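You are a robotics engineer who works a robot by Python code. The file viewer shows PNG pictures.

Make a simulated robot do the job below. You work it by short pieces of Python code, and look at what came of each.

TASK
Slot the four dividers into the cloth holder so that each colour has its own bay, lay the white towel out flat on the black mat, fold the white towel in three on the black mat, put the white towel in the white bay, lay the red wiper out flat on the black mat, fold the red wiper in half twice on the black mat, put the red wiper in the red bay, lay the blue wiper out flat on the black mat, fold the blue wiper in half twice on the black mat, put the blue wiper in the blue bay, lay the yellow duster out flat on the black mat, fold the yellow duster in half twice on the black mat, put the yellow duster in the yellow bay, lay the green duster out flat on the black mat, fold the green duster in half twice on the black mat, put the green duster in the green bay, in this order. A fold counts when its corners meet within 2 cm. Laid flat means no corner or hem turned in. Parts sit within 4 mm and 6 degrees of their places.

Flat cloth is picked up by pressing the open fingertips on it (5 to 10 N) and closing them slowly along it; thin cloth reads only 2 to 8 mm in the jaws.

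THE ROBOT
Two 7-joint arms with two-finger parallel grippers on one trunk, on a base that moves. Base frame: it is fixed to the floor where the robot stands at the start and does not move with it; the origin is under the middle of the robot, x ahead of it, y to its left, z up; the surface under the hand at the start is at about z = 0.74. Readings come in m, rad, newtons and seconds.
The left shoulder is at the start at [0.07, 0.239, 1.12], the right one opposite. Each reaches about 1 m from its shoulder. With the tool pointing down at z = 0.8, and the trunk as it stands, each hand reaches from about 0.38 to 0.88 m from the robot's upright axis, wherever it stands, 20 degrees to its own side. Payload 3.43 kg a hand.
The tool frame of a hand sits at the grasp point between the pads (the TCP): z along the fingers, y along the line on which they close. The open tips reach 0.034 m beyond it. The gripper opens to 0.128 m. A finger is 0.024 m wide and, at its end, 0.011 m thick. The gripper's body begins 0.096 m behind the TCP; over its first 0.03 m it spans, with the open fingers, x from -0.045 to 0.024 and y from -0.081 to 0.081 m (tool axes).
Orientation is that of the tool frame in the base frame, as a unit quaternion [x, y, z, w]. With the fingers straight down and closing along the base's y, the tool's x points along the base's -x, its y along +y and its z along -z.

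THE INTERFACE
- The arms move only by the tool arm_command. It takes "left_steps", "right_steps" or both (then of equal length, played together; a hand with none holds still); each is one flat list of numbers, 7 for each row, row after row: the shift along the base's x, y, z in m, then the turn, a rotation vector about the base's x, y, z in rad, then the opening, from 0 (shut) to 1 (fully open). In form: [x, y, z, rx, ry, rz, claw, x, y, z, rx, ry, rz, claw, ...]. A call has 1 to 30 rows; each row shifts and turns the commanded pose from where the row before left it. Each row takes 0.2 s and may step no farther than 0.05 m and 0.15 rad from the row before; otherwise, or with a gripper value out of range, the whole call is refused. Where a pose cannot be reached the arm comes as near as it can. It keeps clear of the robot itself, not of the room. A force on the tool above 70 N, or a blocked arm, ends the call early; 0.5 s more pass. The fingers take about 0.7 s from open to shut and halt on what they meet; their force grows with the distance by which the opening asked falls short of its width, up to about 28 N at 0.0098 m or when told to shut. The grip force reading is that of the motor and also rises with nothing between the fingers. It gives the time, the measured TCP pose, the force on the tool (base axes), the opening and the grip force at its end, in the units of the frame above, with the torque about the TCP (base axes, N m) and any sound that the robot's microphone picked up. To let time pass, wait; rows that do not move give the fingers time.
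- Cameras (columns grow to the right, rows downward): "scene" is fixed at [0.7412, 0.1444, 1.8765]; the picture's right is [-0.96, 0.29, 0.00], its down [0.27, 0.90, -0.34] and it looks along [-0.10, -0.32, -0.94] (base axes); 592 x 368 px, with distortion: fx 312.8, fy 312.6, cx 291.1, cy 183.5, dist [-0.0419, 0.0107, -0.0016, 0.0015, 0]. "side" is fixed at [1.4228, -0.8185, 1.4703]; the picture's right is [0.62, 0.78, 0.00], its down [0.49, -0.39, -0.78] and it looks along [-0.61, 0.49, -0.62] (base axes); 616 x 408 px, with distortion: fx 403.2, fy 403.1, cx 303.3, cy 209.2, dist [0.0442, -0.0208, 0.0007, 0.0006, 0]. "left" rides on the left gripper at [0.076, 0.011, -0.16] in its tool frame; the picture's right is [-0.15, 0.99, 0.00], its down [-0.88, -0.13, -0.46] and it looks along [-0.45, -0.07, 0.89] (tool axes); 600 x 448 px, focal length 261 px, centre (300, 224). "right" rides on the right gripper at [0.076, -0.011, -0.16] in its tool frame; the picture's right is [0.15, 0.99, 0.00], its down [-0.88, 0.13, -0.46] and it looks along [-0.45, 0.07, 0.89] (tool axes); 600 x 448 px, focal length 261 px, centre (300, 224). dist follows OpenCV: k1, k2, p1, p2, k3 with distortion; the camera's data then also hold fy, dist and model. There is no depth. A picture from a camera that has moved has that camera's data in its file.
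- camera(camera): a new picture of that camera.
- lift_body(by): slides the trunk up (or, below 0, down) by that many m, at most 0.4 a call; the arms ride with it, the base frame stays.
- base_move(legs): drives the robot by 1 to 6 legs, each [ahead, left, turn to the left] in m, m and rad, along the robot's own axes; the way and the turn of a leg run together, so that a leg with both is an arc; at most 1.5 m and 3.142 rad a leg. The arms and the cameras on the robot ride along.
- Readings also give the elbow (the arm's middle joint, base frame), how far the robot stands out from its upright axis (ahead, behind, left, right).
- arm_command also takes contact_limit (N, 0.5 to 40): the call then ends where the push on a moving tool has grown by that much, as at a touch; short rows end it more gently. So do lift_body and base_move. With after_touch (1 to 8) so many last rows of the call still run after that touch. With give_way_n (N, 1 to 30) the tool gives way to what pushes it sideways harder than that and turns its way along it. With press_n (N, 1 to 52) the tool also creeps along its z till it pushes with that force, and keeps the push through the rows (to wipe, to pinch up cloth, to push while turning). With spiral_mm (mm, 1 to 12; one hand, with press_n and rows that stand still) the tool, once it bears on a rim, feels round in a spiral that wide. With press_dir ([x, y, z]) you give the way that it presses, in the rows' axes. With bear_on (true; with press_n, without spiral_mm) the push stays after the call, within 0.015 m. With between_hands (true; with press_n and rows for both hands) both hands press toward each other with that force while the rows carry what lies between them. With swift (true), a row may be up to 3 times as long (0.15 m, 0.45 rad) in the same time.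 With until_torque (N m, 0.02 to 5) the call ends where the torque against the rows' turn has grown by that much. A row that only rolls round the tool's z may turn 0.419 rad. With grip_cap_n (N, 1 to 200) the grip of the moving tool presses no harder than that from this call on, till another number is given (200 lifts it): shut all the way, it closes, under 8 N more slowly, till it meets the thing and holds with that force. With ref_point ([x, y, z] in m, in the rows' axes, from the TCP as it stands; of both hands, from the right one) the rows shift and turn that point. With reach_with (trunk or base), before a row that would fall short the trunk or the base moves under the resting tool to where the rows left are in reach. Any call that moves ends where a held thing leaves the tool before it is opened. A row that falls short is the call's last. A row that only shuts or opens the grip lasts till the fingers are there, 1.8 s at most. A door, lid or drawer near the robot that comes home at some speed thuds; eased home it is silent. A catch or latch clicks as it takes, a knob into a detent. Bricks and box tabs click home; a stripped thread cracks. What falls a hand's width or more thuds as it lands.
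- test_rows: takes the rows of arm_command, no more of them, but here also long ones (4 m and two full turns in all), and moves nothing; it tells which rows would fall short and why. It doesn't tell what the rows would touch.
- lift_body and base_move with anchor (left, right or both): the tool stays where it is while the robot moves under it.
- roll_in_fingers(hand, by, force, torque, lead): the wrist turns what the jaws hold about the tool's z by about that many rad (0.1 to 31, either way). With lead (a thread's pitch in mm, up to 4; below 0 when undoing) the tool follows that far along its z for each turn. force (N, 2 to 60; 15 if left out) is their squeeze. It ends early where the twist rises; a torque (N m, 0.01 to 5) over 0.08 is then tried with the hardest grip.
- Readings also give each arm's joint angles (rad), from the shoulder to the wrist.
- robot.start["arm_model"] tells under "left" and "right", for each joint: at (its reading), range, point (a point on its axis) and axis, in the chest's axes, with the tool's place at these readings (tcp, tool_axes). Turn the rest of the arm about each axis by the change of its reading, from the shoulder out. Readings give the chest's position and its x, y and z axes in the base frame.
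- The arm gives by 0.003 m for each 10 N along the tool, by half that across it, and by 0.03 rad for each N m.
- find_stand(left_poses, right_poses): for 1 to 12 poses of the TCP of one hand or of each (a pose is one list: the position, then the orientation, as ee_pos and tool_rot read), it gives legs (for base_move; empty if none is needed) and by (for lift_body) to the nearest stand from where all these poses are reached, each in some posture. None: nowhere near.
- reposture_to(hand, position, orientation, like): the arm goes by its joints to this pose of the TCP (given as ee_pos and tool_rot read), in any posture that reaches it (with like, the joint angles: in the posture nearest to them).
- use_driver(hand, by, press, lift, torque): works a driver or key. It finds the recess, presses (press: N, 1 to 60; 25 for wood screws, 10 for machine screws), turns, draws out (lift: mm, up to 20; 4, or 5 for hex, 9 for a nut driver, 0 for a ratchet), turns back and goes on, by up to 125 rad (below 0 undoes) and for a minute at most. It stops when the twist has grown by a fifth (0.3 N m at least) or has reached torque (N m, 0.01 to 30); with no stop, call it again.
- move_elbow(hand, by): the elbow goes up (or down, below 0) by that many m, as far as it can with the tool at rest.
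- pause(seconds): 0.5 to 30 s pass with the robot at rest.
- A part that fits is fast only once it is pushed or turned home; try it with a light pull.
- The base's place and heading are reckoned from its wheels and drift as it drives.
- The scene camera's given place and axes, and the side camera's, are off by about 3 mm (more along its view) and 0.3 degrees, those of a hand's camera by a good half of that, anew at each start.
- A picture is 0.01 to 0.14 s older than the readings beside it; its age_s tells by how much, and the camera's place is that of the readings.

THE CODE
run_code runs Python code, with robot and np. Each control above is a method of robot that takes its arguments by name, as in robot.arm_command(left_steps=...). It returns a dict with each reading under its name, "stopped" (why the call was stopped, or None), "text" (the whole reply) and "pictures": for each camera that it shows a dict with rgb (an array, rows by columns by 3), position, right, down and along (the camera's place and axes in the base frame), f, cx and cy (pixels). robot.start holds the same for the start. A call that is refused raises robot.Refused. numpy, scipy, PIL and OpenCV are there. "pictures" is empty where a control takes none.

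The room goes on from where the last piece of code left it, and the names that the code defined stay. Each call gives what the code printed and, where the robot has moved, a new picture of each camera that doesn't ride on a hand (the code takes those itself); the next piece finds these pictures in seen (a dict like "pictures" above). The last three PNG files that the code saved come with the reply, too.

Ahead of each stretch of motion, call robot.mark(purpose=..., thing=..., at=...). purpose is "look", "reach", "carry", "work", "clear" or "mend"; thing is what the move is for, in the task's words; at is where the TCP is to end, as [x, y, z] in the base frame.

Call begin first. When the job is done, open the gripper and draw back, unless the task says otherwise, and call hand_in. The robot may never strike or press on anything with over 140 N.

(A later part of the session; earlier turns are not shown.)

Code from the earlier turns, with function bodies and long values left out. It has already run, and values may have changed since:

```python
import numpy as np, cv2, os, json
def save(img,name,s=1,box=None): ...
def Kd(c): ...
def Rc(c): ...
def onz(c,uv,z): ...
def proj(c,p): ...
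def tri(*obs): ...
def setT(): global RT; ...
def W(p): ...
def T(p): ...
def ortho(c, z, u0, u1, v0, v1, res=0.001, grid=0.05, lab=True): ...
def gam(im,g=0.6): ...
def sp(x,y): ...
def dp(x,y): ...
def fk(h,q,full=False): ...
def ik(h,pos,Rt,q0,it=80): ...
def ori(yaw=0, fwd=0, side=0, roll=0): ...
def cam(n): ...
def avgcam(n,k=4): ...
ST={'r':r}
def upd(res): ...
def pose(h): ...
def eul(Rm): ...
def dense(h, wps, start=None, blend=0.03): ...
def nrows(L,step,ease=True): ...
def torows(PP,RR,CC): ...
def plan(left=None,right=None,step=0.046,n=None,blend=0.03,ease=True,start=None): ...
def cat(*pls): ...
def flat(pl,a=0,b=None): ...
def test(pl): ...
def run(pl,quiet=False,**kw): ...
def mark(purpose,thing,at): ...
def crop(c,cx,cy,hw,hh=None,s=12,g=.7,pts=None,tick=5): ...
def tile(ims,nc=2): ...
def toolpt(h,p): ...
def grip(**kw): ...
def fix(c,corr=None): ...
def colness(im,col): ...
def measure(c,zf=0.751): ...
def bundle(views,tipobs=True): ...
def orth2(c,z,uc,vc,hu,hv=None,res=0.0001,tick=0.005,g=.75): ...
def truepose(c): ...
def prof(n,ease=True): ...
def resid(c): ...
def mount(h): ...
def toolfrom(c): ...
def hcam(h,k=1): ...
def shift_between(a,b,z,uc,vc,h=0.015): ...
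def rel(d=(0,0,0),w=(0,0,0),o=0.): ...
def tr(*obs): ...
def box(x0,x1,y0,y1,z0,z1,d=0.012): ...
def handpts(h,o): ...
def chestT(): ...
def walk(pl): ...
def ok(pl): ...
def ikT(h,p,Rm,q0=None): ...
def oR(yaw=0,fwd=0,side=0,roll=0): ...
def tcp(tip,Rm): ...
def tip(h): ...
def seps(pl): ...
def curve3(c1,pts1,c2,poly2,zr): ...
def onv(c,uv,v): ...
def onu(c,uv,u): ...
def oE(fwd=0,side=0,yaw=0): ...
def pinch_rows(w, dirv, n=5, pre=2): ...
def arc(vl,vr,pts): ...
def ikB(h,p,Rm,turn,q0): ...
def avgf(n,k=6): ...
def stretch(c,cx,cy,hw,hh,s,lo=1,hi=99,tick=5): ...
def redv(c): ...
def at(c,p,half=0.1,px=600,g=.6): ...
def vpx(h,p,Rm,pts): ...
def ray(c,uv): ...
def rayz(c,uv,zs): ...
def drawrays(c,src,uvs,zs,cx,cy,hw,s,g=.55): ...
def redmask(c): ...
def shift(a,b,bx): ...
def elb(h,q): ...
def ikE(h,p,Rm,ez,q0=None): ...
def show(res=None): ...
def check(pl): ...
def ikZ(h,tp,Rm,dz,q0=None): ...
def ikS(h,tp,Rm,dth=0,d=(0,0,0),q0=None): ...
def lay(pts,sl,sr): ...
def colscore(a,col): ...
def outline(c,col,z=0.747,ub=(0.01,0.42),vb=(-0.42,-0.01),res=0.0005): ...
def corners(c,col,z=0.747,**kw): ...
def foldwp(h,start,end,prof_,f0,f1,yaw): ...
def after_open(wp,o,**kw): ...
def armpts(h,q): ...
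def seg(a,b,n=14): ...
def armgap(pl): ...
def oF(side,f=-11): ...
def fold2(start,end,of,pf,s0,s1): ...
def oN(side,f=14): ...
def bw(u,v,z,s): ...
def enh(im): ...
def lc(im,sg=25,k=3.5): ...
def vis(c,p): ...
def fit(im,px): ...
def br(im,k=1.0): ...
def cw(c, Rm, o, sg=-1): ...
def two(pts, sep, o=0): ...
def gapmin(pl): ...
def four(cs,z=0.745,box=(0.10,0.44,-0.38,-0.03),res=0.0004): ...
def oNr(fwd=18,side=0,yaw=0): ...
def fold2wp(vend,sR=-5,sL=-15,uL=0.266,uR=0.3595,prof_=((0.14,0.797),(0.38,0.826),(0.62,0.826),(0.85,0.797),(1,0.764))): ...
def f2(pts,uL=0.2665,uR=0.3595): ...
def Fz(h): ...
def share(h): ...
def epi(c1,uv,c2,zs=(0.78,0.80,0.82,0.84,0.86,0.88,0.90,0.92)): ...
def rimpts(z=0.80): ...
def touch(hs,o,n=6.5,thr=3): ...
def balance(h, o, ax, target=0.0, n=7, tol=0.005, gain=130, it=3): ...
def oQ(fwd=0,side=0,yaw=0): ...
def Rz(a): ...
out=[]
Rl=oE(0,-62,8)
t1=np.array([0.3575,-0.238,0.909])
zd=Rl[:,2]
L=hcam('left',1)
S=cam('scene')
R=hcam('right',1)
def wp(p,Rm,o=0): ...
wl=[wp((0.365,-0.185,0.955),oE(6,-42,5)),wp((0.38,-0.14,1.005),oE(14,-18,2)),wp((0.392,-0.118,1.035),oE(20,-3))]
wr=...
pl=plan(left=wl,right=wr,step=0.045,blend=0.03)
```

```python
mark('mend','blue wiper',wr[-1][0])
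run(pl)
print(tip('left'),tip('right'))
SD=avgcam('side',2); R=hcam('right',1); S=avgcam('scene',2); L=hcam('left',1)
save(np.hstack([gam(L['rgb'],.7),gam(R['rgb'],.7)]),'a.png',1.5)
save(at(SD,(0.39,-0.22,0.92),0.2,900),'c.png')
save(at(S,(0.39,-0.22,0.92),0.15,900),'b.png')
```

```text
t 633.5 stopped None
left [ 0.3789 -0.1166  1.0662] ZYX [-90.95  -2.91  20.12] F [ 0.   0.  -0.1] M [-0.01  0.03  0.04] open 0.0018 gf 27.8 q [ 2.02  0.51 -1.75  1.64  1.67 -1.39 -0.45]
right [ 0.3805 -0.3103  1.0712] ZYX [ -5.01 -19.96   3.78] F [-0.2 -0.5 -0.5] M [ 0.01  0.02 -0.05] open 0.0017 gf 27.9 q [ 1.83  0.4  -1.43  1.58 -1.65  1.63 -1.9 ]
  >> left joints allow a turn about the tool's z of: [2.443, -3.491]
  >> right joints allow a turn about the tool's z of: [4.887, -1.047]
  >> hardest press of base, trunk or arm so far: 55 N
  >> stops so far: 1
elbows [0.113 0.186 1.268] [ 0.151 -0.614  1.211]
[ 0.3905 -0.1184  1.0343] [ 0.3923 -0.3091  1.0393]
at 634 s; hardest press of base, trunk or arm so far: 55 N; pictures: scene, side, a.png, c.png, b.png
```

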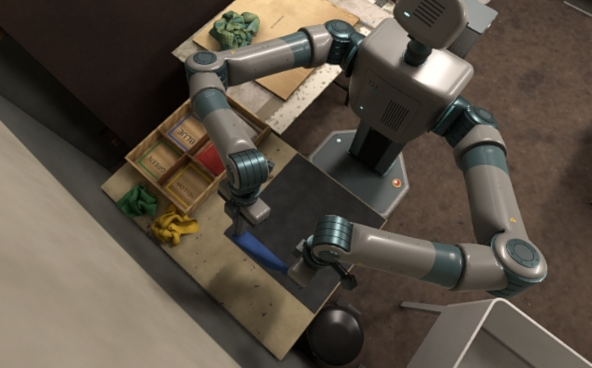

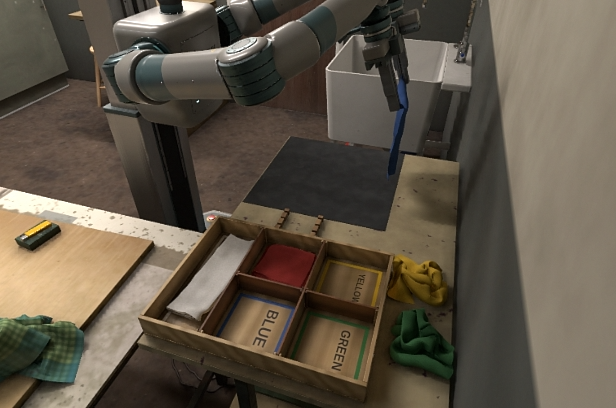

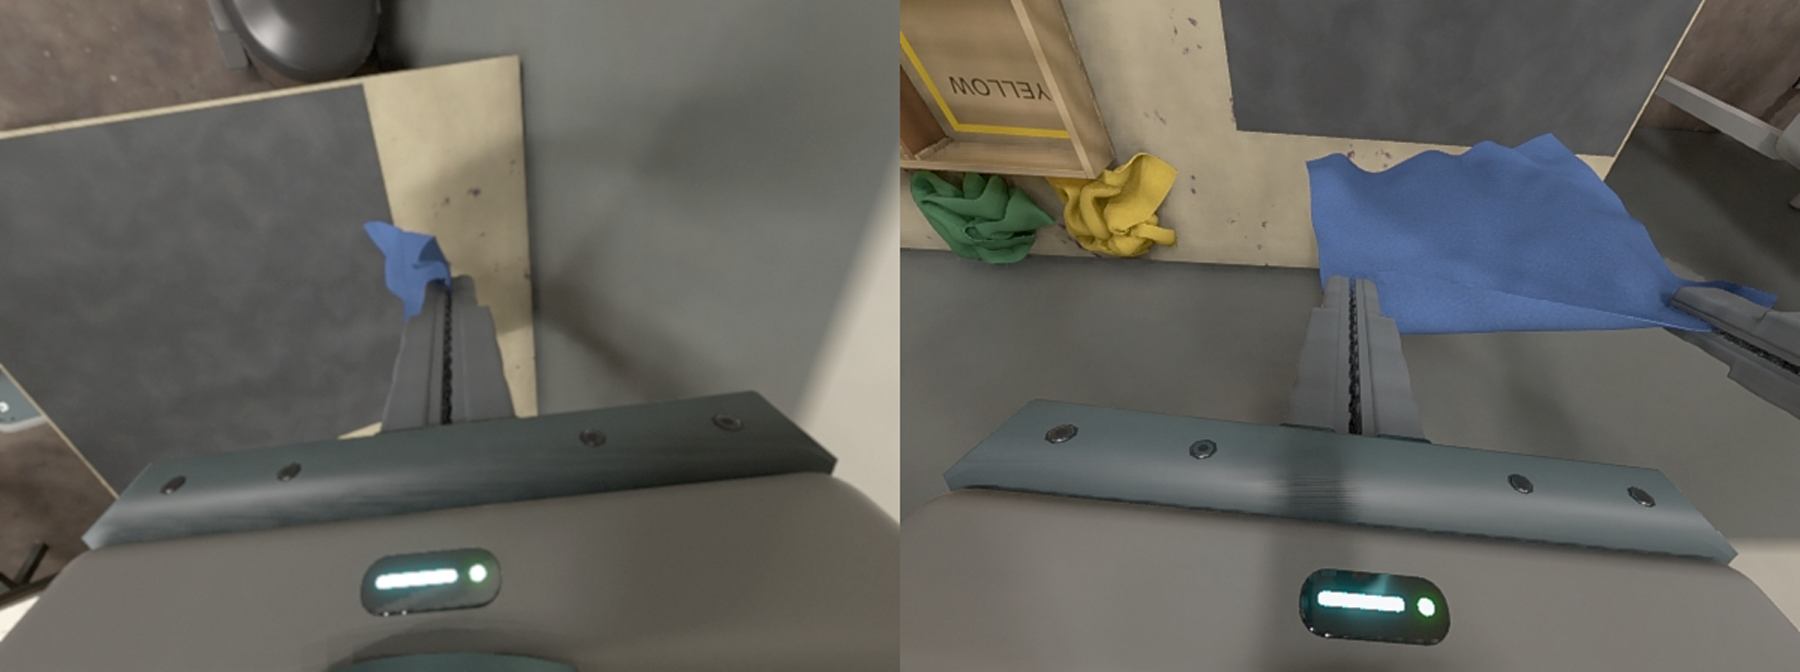

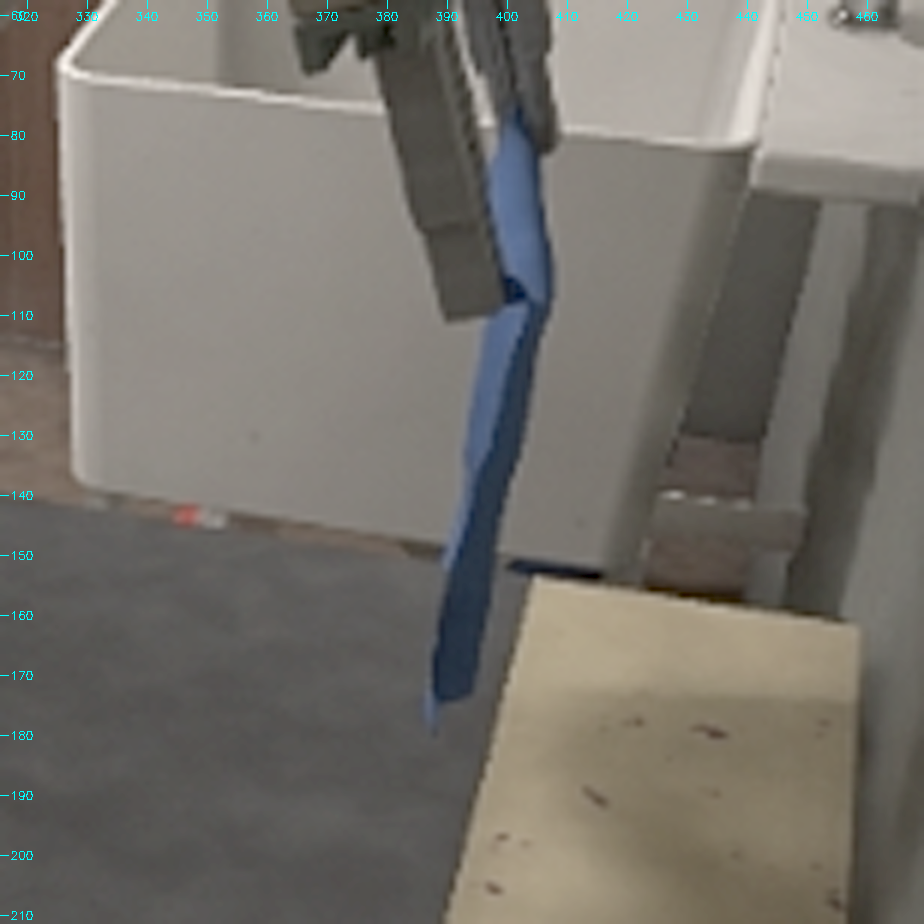

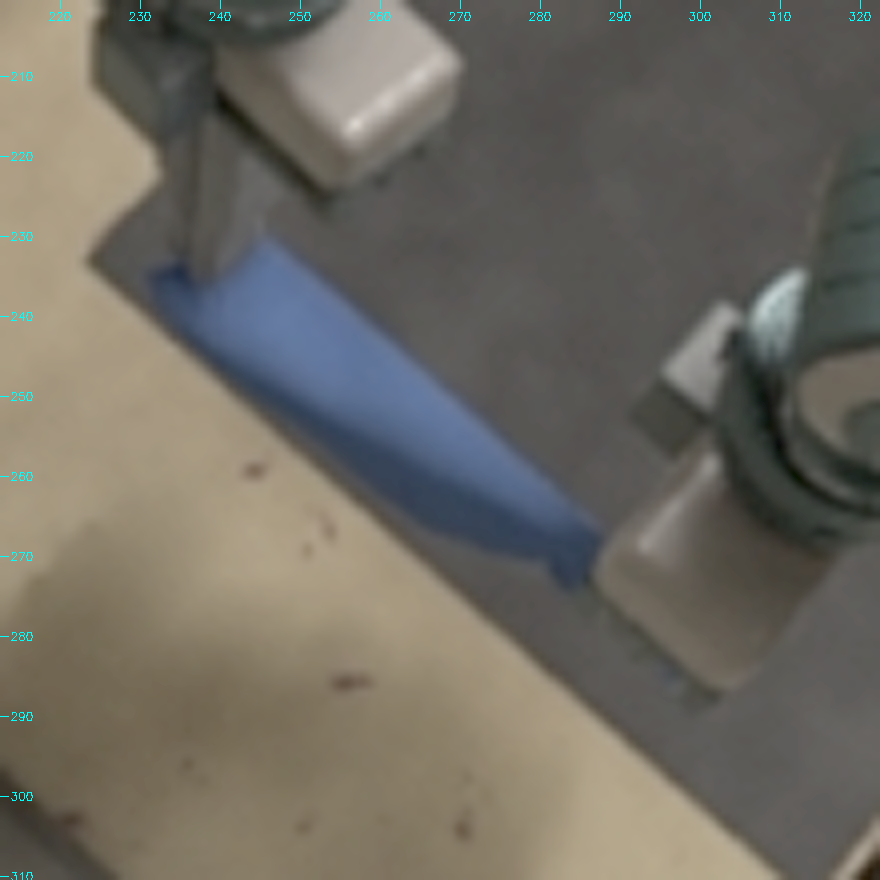

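```python
P=[(0.388,1.0,20),(0.36,0.957,20),(0.262,0.853,19),(0.195,0.785,17),(0.150,0.757,15)]
wl=[wp((u,-0.116,z),oE(f,0)) for u,z,f in P]
wr=[wp((u+0.001,-0.308,z+0.003),ori(0,f,2,0)) for u,z,f in P]
pl=plan(left=wl,right=wr,step=0.026); print(len(pl['right']),ok(pl),armgap(pl).min(),gapmin(pl))
mark('mend','blue wiper',wr[-1][0])
run(pl)
SD=avgcam('side',2); R=hcam('right',2); S=avgcam('scene',2); L=hcam('left',2)
save(np.hstack([gam(L['rgb'],.7),gam(R['rgb'],.7)]),'a.png',1.5)
save(four([S,SD,L,R],z=0.745,box=(0.10,0.44,-0.38,-0.03),res=0.0005),'b.png')
```

```text
hands apart (0.069, 17) max u {'left': 0.424, 'right': 0.404} body z {'left': 0.861, 'right': 0.875} finger z {'left': 0.753, 'right': 0.756}
 | left elbow z>=1.13 margin (0.12, 4) q [ 1.68  0.53 -2.01  2.39  1.1  -1.33  0.38] | right elbow z>=1.04 margin (0.17, 4) q [ 1.42  0.49 -1.69  2.35 -2.06  1.57 -1.28]
rows 17 | every row is in reach
17 True 0.198 0.06883472939683545
t 637.5 stopped None
left [ 0.141  -0.1167  0.7909] ZYX [-89.77  -0.25  14.87] F [ 0.6 -0.3  0.3] M [ 0.01 -0.01  0.  ] open 0.0018 gf 27.8 q [ 1.68  0.54 -1.99  2.4   1.1  -1.34  0.39]
right [ 0.1436 -0.3084  0.7941] ZYX [ -0.13 -14.59   1.89] F [0.1 0.5 0.3] M [ 0.07  0.03 -0.01] open 0.0017 gf 27.7 q [ 1.43  0.49 -1.69  2.34 -2.04  1.57 -1.27]
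  >> left joints allow a turn about the tool's z of: [3.665, -2.967]
  >> right joints allow a turn about the tool's z of: [4.538, -2.269]
  >> hardest press of base, trunk or arm so far: 55 N
  >> stops so far: 1
elbows [0.144 0.198 1.133] [ 0.146 -0.645  1.043]
at 638 s; hardest press of base, trunk or arm so far: 55 N; pictures: scene, side, a.png, b.png
```

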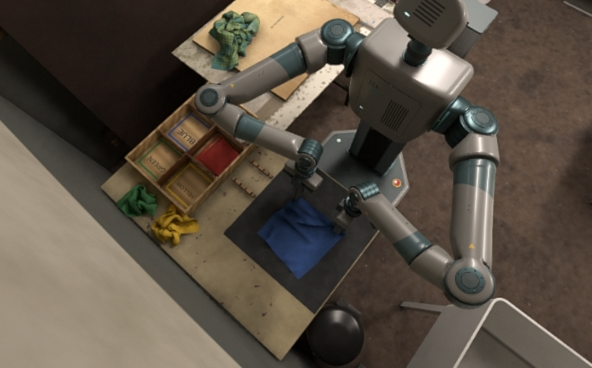

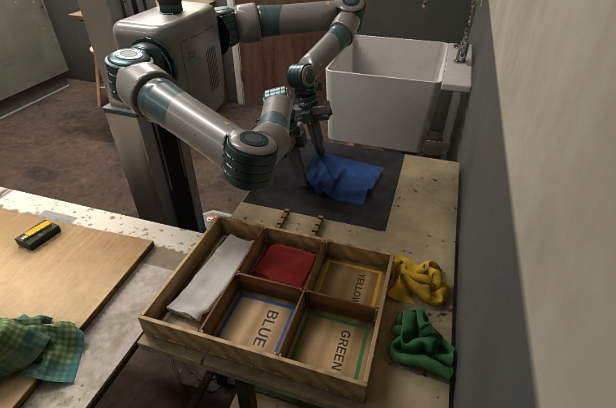

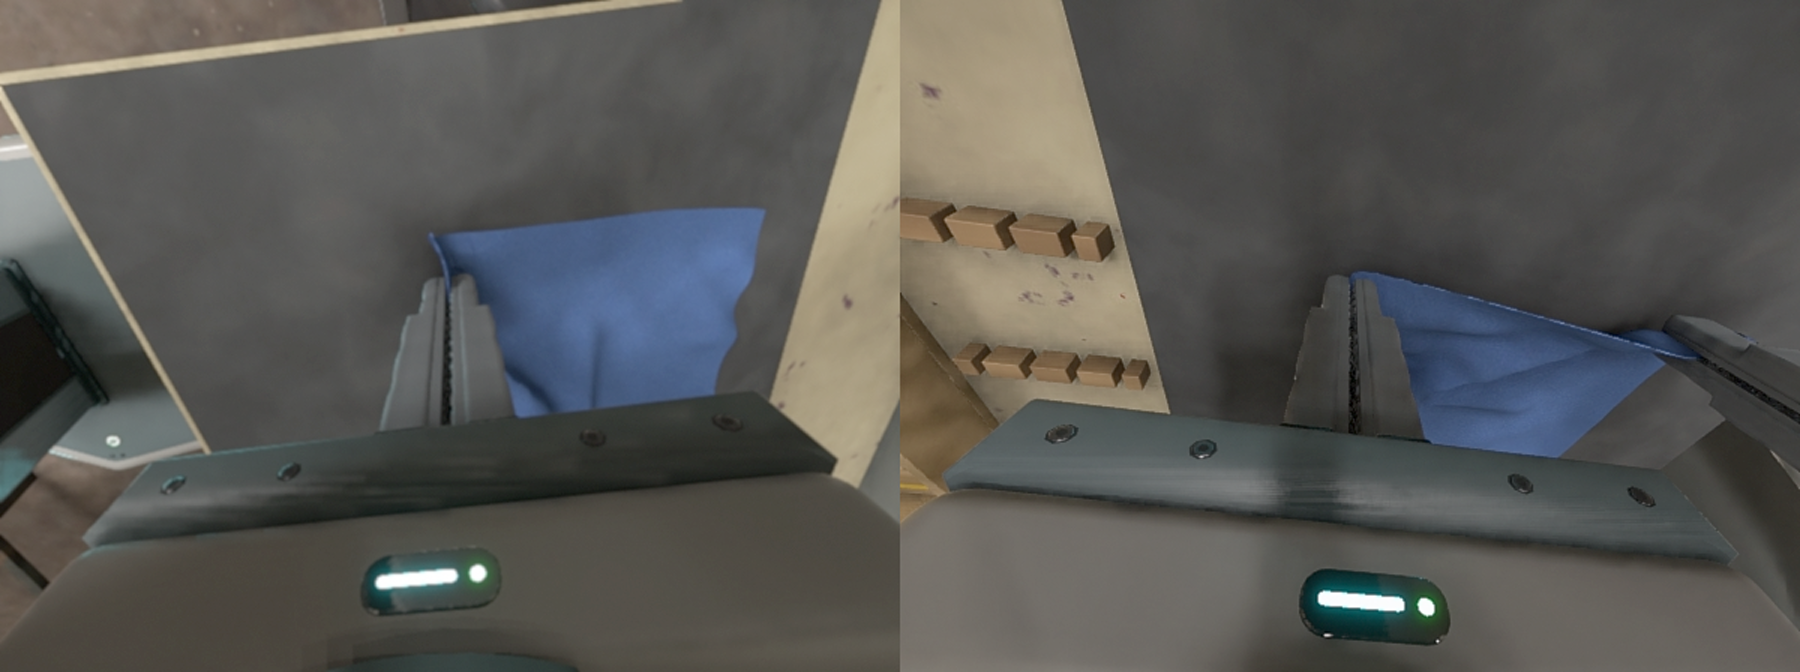

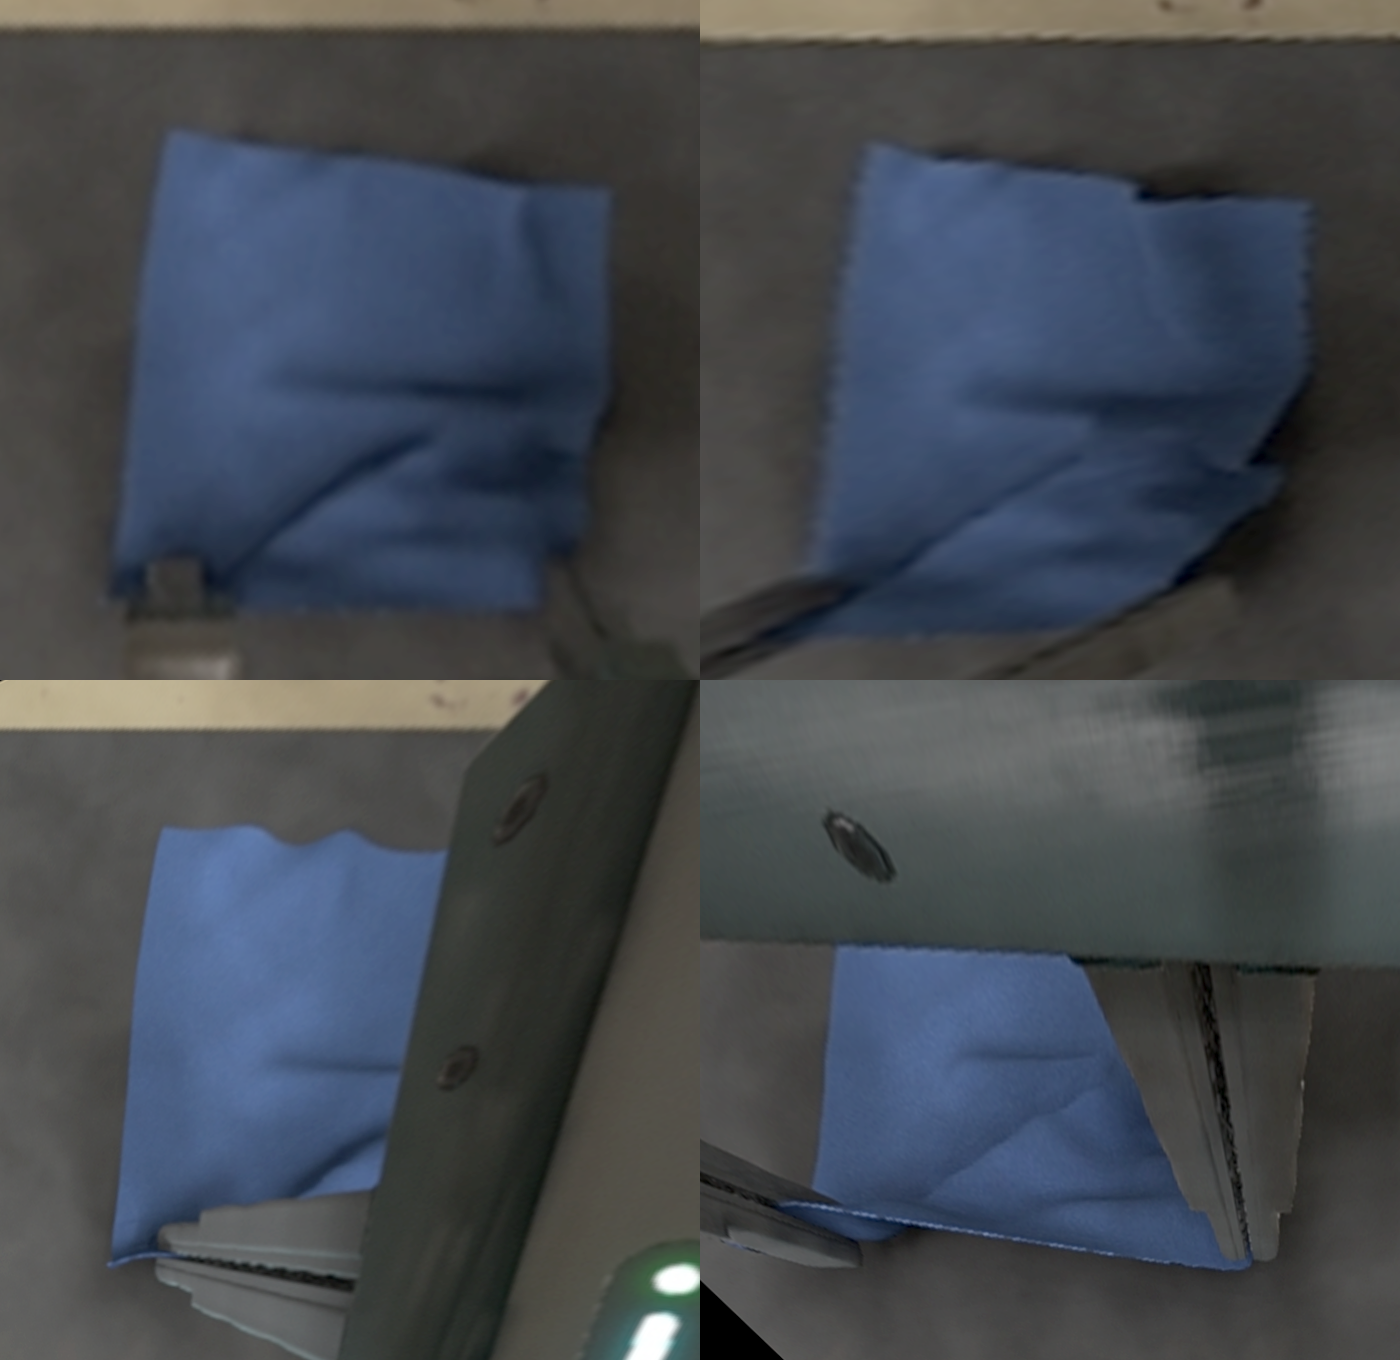

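```python
wl=[wp((0.120,-0.115,0.756),oE(7,0))]
wr=[wp((0.106,-0.309,0.757),ori(0,4,2,0))]
pl=plan(left=wl,right=wr,step=0.012); print(len(pl['right']),ok(pl),armgap(pl).min(),gapmin(pl))
mark('mend','blue wiper',wr[-1][0])
run(pl)
SD=avgcam('side',2); R=hcam('right',2); S=avgcam('scene',2); L=hcam('left',2)
save(four([S,SD,L,R],z=0.745,box=(0.06,0.40,-0.38,-0.03),res=0.0005),'b.png')
```

```text
hands apart (0.067, 0) max u {'left': 0.197, 'right': 0.164} body z {'left': 0.862, 'right': 0.877} finger z {'left': 0.754, 'right': 0.756}
 | left elbow z>=1.13 margin (0.13, 4) q [ 1.68  0.54 -1.98  2.37  1.26 -1.3   0.31] | right elbow z>=1.04 margin (0.18, 4) q [ 1.41  0.5  -1.65  2.33 -1.86  1.54 -1.31]
rows 7 | every row is in reach
7 True 0.196 0.06735138792747247
t 639.3 stopped None
left [ 0.1157 -0.1155  0.7901] ZYX [-90.23   0.02   7.03] F [ 0.5 -2.9 -0.7] M [-0.01  0.03  0.05] open 0.0018 gf 28.5 q [ 1.69  0.54 -1.98  2.39  1.25 -1.29  0.32]
right [ 0.1022 -0.3099  0.7908] ZYX [-0.35 -4.16  2.35] F [0.2 2.5 1.7] M [ 0.15 -0.01 -0.07] open 0.0017 gf 27.8 q [ 1.41  0.5  -1.65  2.35 -1.87  1.54 -1.29]
  >> left joints allow a turn about the tool's z of: [3.491, -2.793]
  >> right joints allow a turn about the tool's z of: [4.363, -1.745]
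  >> hardest press of base, trunk or arm so far: 55 N
  >> stops so far: 1
elbows [0.142 0.199 1.136] [ 0.146 -0.655  1.035]
at 639 s; hardest press of base, trunk or arm so far: 55 N; pictures: scene, side, b.png
```

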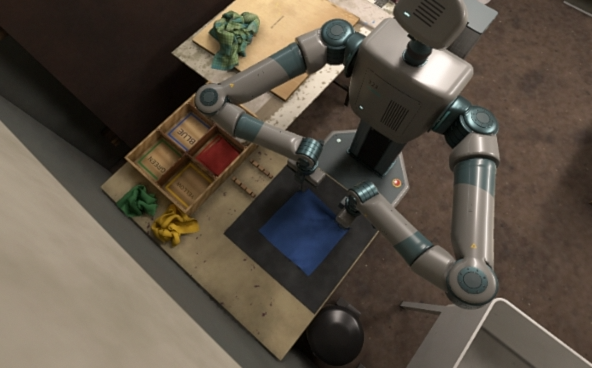

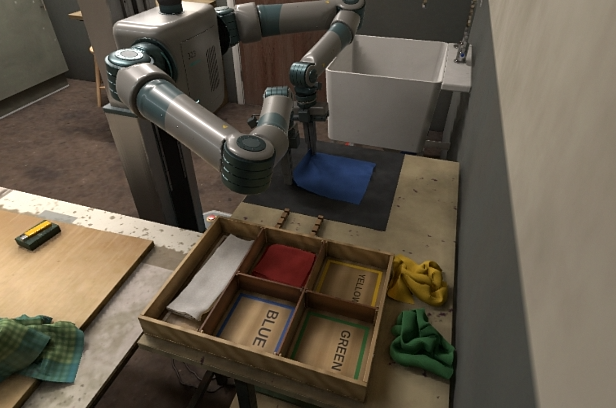

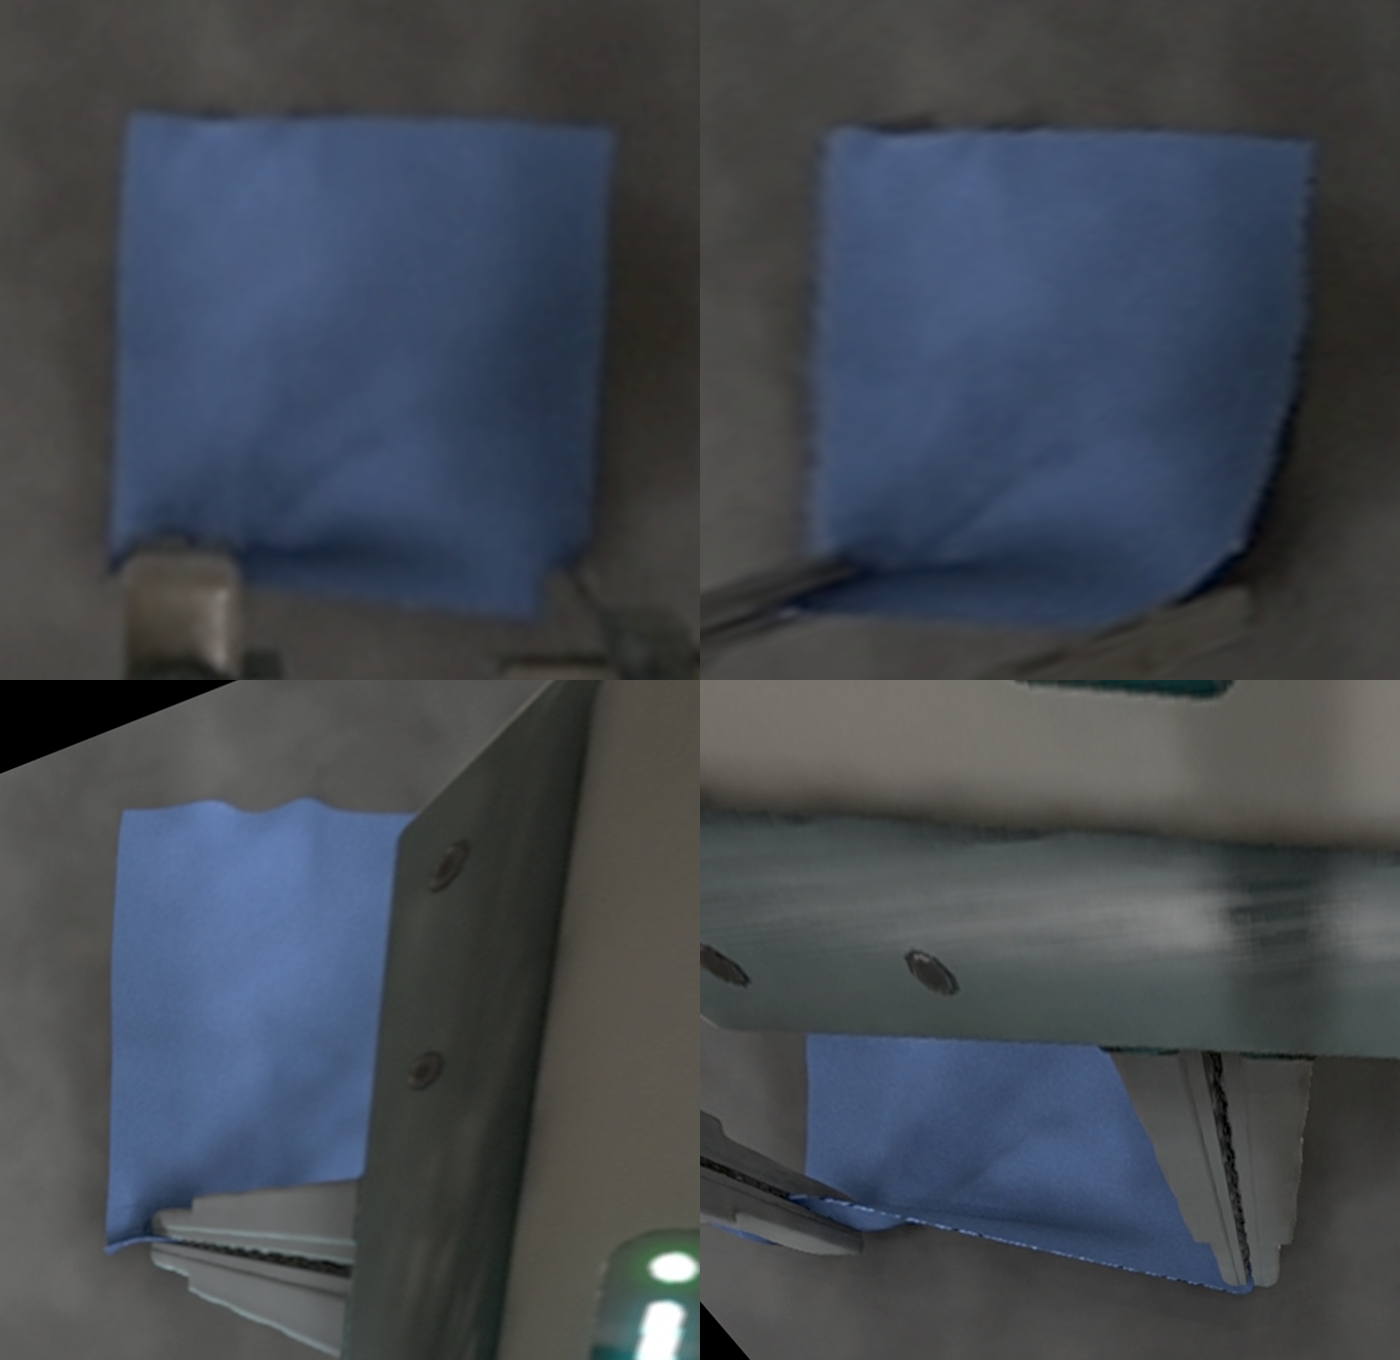

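```python
tl,tr_=tip('left'),tip('right'); print(tl,tr_)
eL=np.array([0.314,-0.129]); eR=np.array([0.310,-0.312])
prof_=[(0.14,0.797),(0.38,0.826),(0.60,0.822),(0.84,0.790),(1,0.763)]
wl=[];wr=[]
for t,z in prof_:
    wl.append(wp((*(tl[:2]*(1-t)+eL*t),z),oE(7-27*t,0)))
    rl=-180*np.clip((t-0.03)/0.87,0,1)
    wr.append(wp((*(tr_[:2]*(1-t)+eR*t),z-0.003*t),ori(0,4-10*t,2,rl)))
pl=plan(left=wl,right=wr,step=0.03); print(len(pl['right']),ok(pl),armgap(pl).min(),gapmin(pl),seps(pl))
```

```text
[ 0.1199 -0.1155  0.7564] [ 0.1046 -0.3085  0.7569]
hands apart (0.042, 22) max u {'left': 0.466, 'right': 0.434} body z {'left': 0.857, 'right': 0.881} finger z {'left': 0.755, 'right': 0.755}
 | left elbow z>=1.10 margin (0.14, 4) q [ 1.59  0.31 -1.86  1.22  1.96 -1.53 -0.72] | right elbow z>=1.03 margin (0.18, 4) q [ 1.39  0.39 -1.48  1.51 -1.63  1.59  1.11]
rows 37 | every row is in reach
37 True 0.194 0.04206706907168498 [0.194 0.194 0.193 0.193 0.193 0.193 0.193 0.192 0.192 0.192 0.191 0.191 0.191 0.19  0.19  0.19  0.189 0.189 0.189 0.189 0.188 0.188 0.188 0.188 0.187 0.187
 0.187 0.187 0.187 0.186 0.186 0.186 0.186 0.185 0.185 0.184 0.183 0.183]
at 639 s; hardest press of base, trunk or arm so far: 55 N; pictures: scene, side
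```

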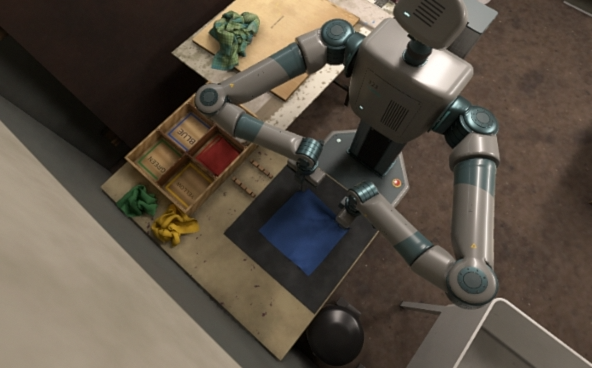

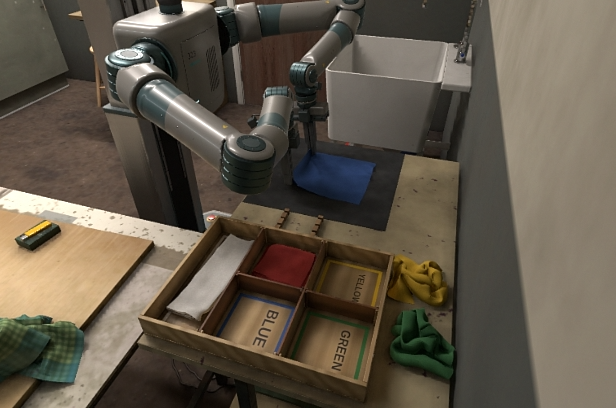

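```python
for h,w in (('L',wl),('R',wr)):
    for p,Rm,o in w: print(h,(p+0.034*Rm[:,2]).round(4),Rm[:,2].round(2),Rm[:,1].round(2),o)
print(tip('left'),tip('right'))
S=avgcam('scene',4); SD=avgcam('side',4); L=hcam('left',2); R=hcam('right',2)
save(four([S,SD,L,R],box=(0.06,0.42,-0.40,-0.04),res=0.0006),'a.png')
```

```text
L [ 0.1471 -0.1174  0.797 ] [ 0.06  0.   -1.  ] [1.   0.   0.06] 0
L [ 0.1937 -0.1206  0.826 ] [-0.06  0.   -1.  ] [ 1.    0.   -0.06] 0
L [ 0.2364 -0.1236  0.822 ] [-0.16  0.   -0.99] [ 0.99  0.   -0.16] 0
L [ 0.2829 -0.1268  0.79  ] [-0.27  0.   -0.96] [ 0.96  0.   -0.27] 0
L [ 0.314 -0.129  0.763] [-0.34  0.   -0.94] [ 0.94  0.   -0.34] 0
R [ 0.1334 -0.309   0.7966] [ 0.05  0.03 -1.  ] [0.38 0.92 0.05] 0
R [ 0.1827 -0.3099  0.8249] [ 0.    0.03 -1.  ] [0.95 0.3  0.01] 0
R [ 0.2279 -0.3106  0.8202] [-0.03  0.03 -1.  ] [ 0.88 -0.47 -0.05] 0
R [ 0.2771 -0.3114  0.7875] [-0.08  0.03 -1.  ] [ 0.21 -0.98 -0.05] 0
R [ 0.31  -0.312  0.76 ] [-0.1   0.03 -0.99] [-0.   -1.   -0.03] 0
[ 0.1199 -0.1155  0.7564] [ 0.1046 -0.3085  0.7569]
at 639 s; hardest press of base, trunk or arm so far: 55 N; pictures: a.png
```

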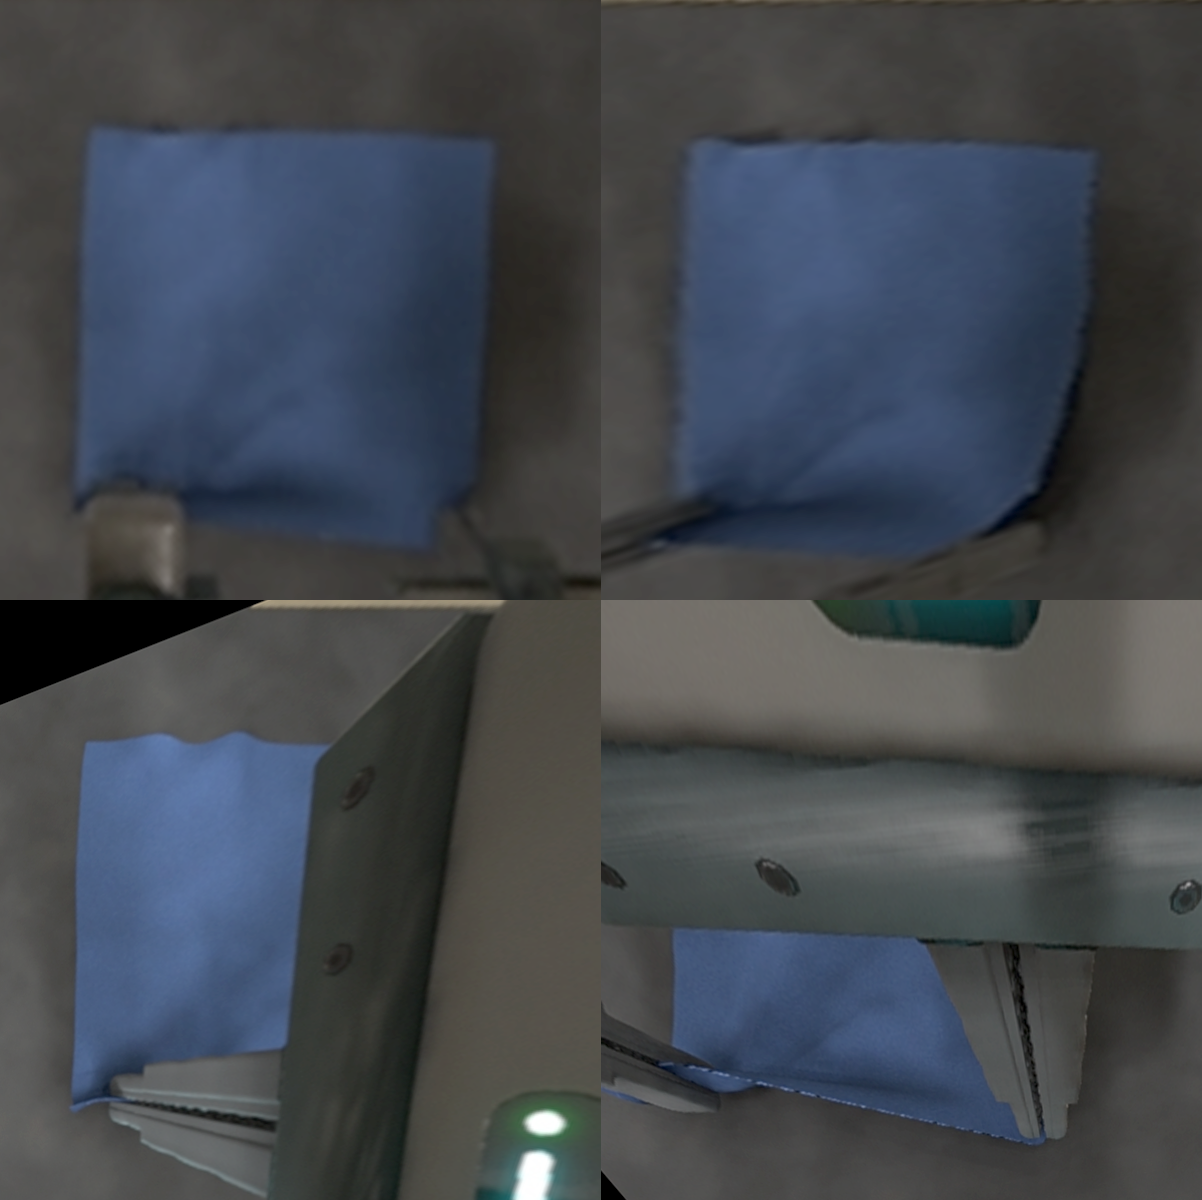

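```python
mark('work','blue wiper',tcp((0.314,-0.129,0.763),oE(-20)))
pa={h:v[:28] for h,v in pl.items()}; pb={h:v[28:] for h,v in pl.items()}
run(pa)
print(tip('left'),tip('right'))
S=avgcam('scene',4); SD=avgcam('side',4); L=hcam('left',2); R=hcam('right',2)
save(four([S,SD,L,R],box=(0.06,0.42,-0.40,-0.04),res=0.0006),'a.png')
save(gam(np.hstack([L['rgb'],R['rgb']]),.7),'b.png',s=1.3)
```

```text
t 645.4 stopped None
left [ 0.2804 -0.1235  0.8304] ZYX [-89.93  -0.11 -14.03] F [-0.1  0.1  0. ] M [-0.04 -0.02  0.03] open 0.0018 gf 28.0 q [ 1.68  0.44 -1.85  1.59  1.89 -1.44 -0.49]
right [ 0.251 -0.312  0.84 ] ZYX [-138.57   -1.09   -3.86] F [0.6 0.2 0. ] M [-0.01 -0.01  0.05] open 0.0017 gf 28.2 q [ 1.44  0.47 -1.47  1.82 -1.61  1.62  0.62]
  >> left joints allow a turn about the tool's z of: [2.443, -3.84]
  >> right joints allow a turn about the tool's z of: [2.443, -3.491]
  >> hardest press of base, trunk or arm so far: 55 N
  >> stops so far: 1
elbows [0.164 0.158 1.141] [ 0.15  -0.642  1.056]
[ 0.2722 -0.1235  0.7974] [ 0.249  -0.3107  0.8061]
at 645 s; hardest press of base, trunk or arm so far: 55 N; pictures: scene, side, a.png, b.png
```

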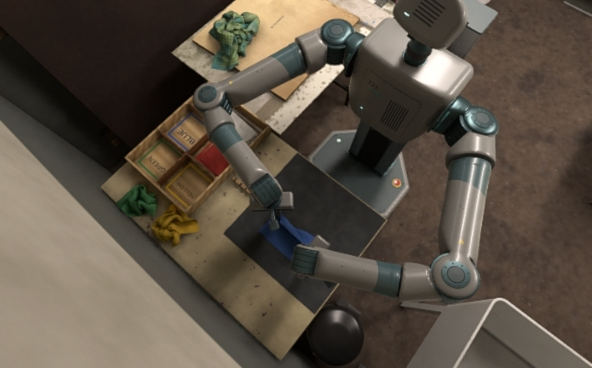

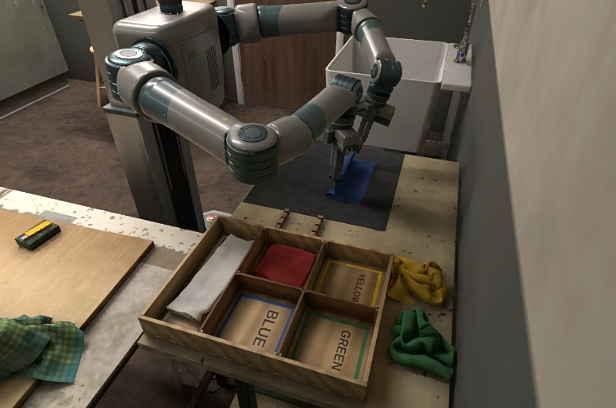

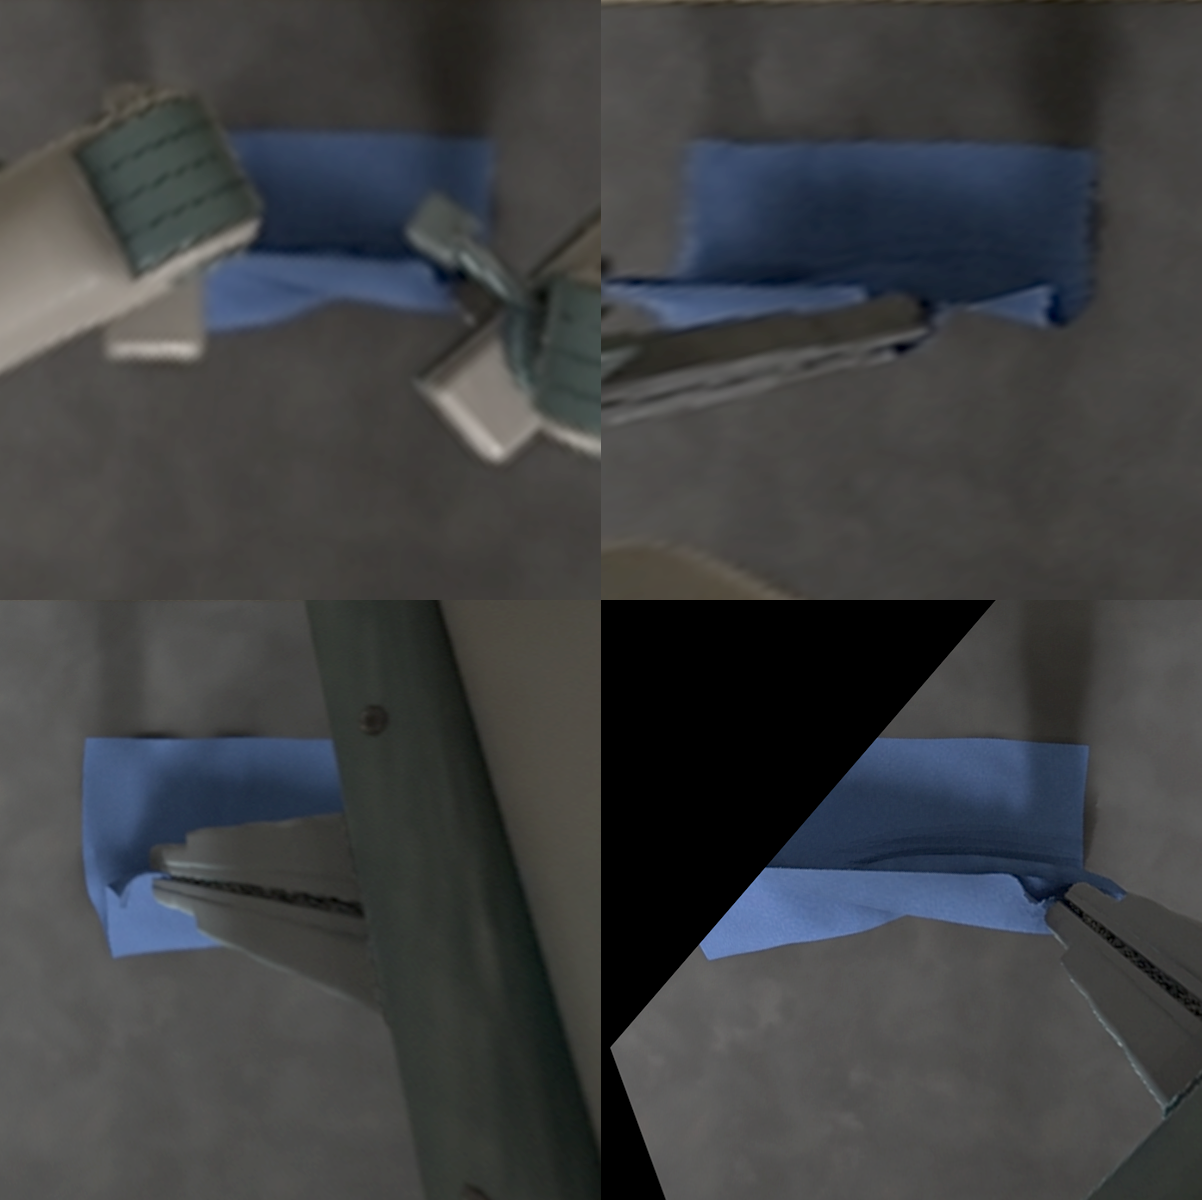

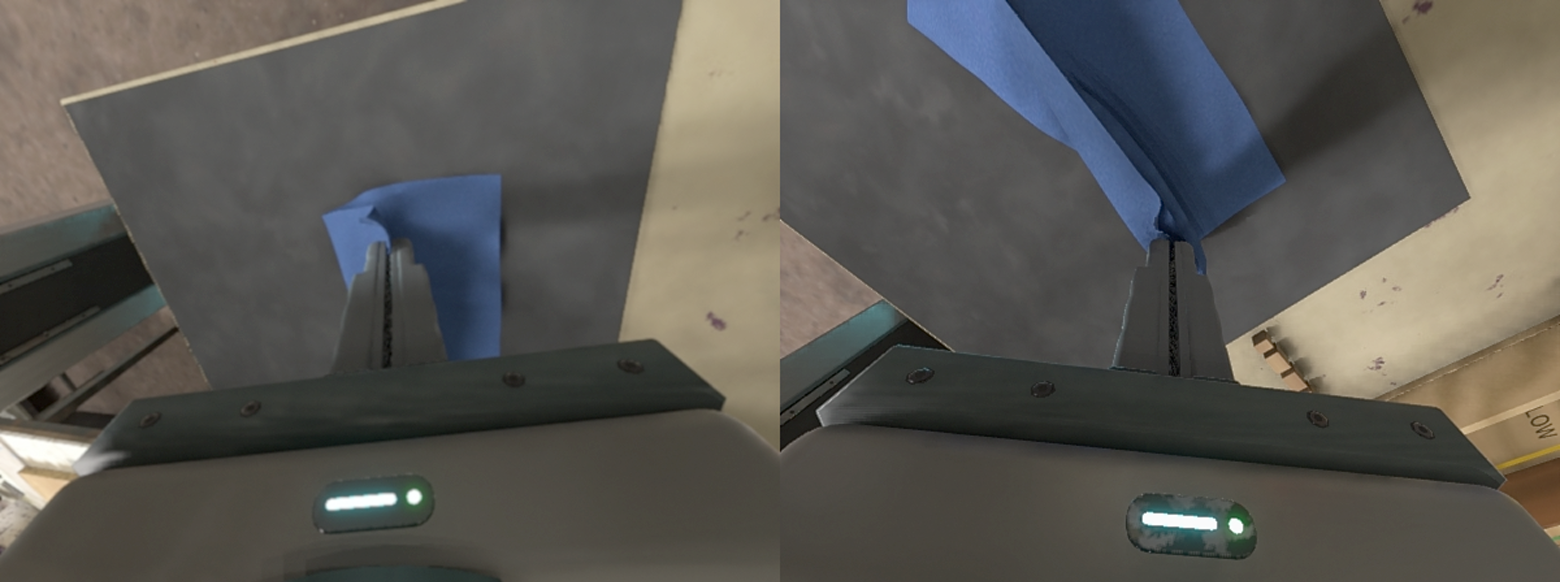

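```python
a=crop(L,290,180,60,s=6); b=crop(R,300,170,60,s=6)
save(np.hstack([a,b]),'a.png')
save(at(SD,(0.26,-0.25,0.78),0.12,900),'b.png')
```

```text
at 645 s; hardest press of base, trunk or arm so far: 55 N; pictures: a.png, b.png
```

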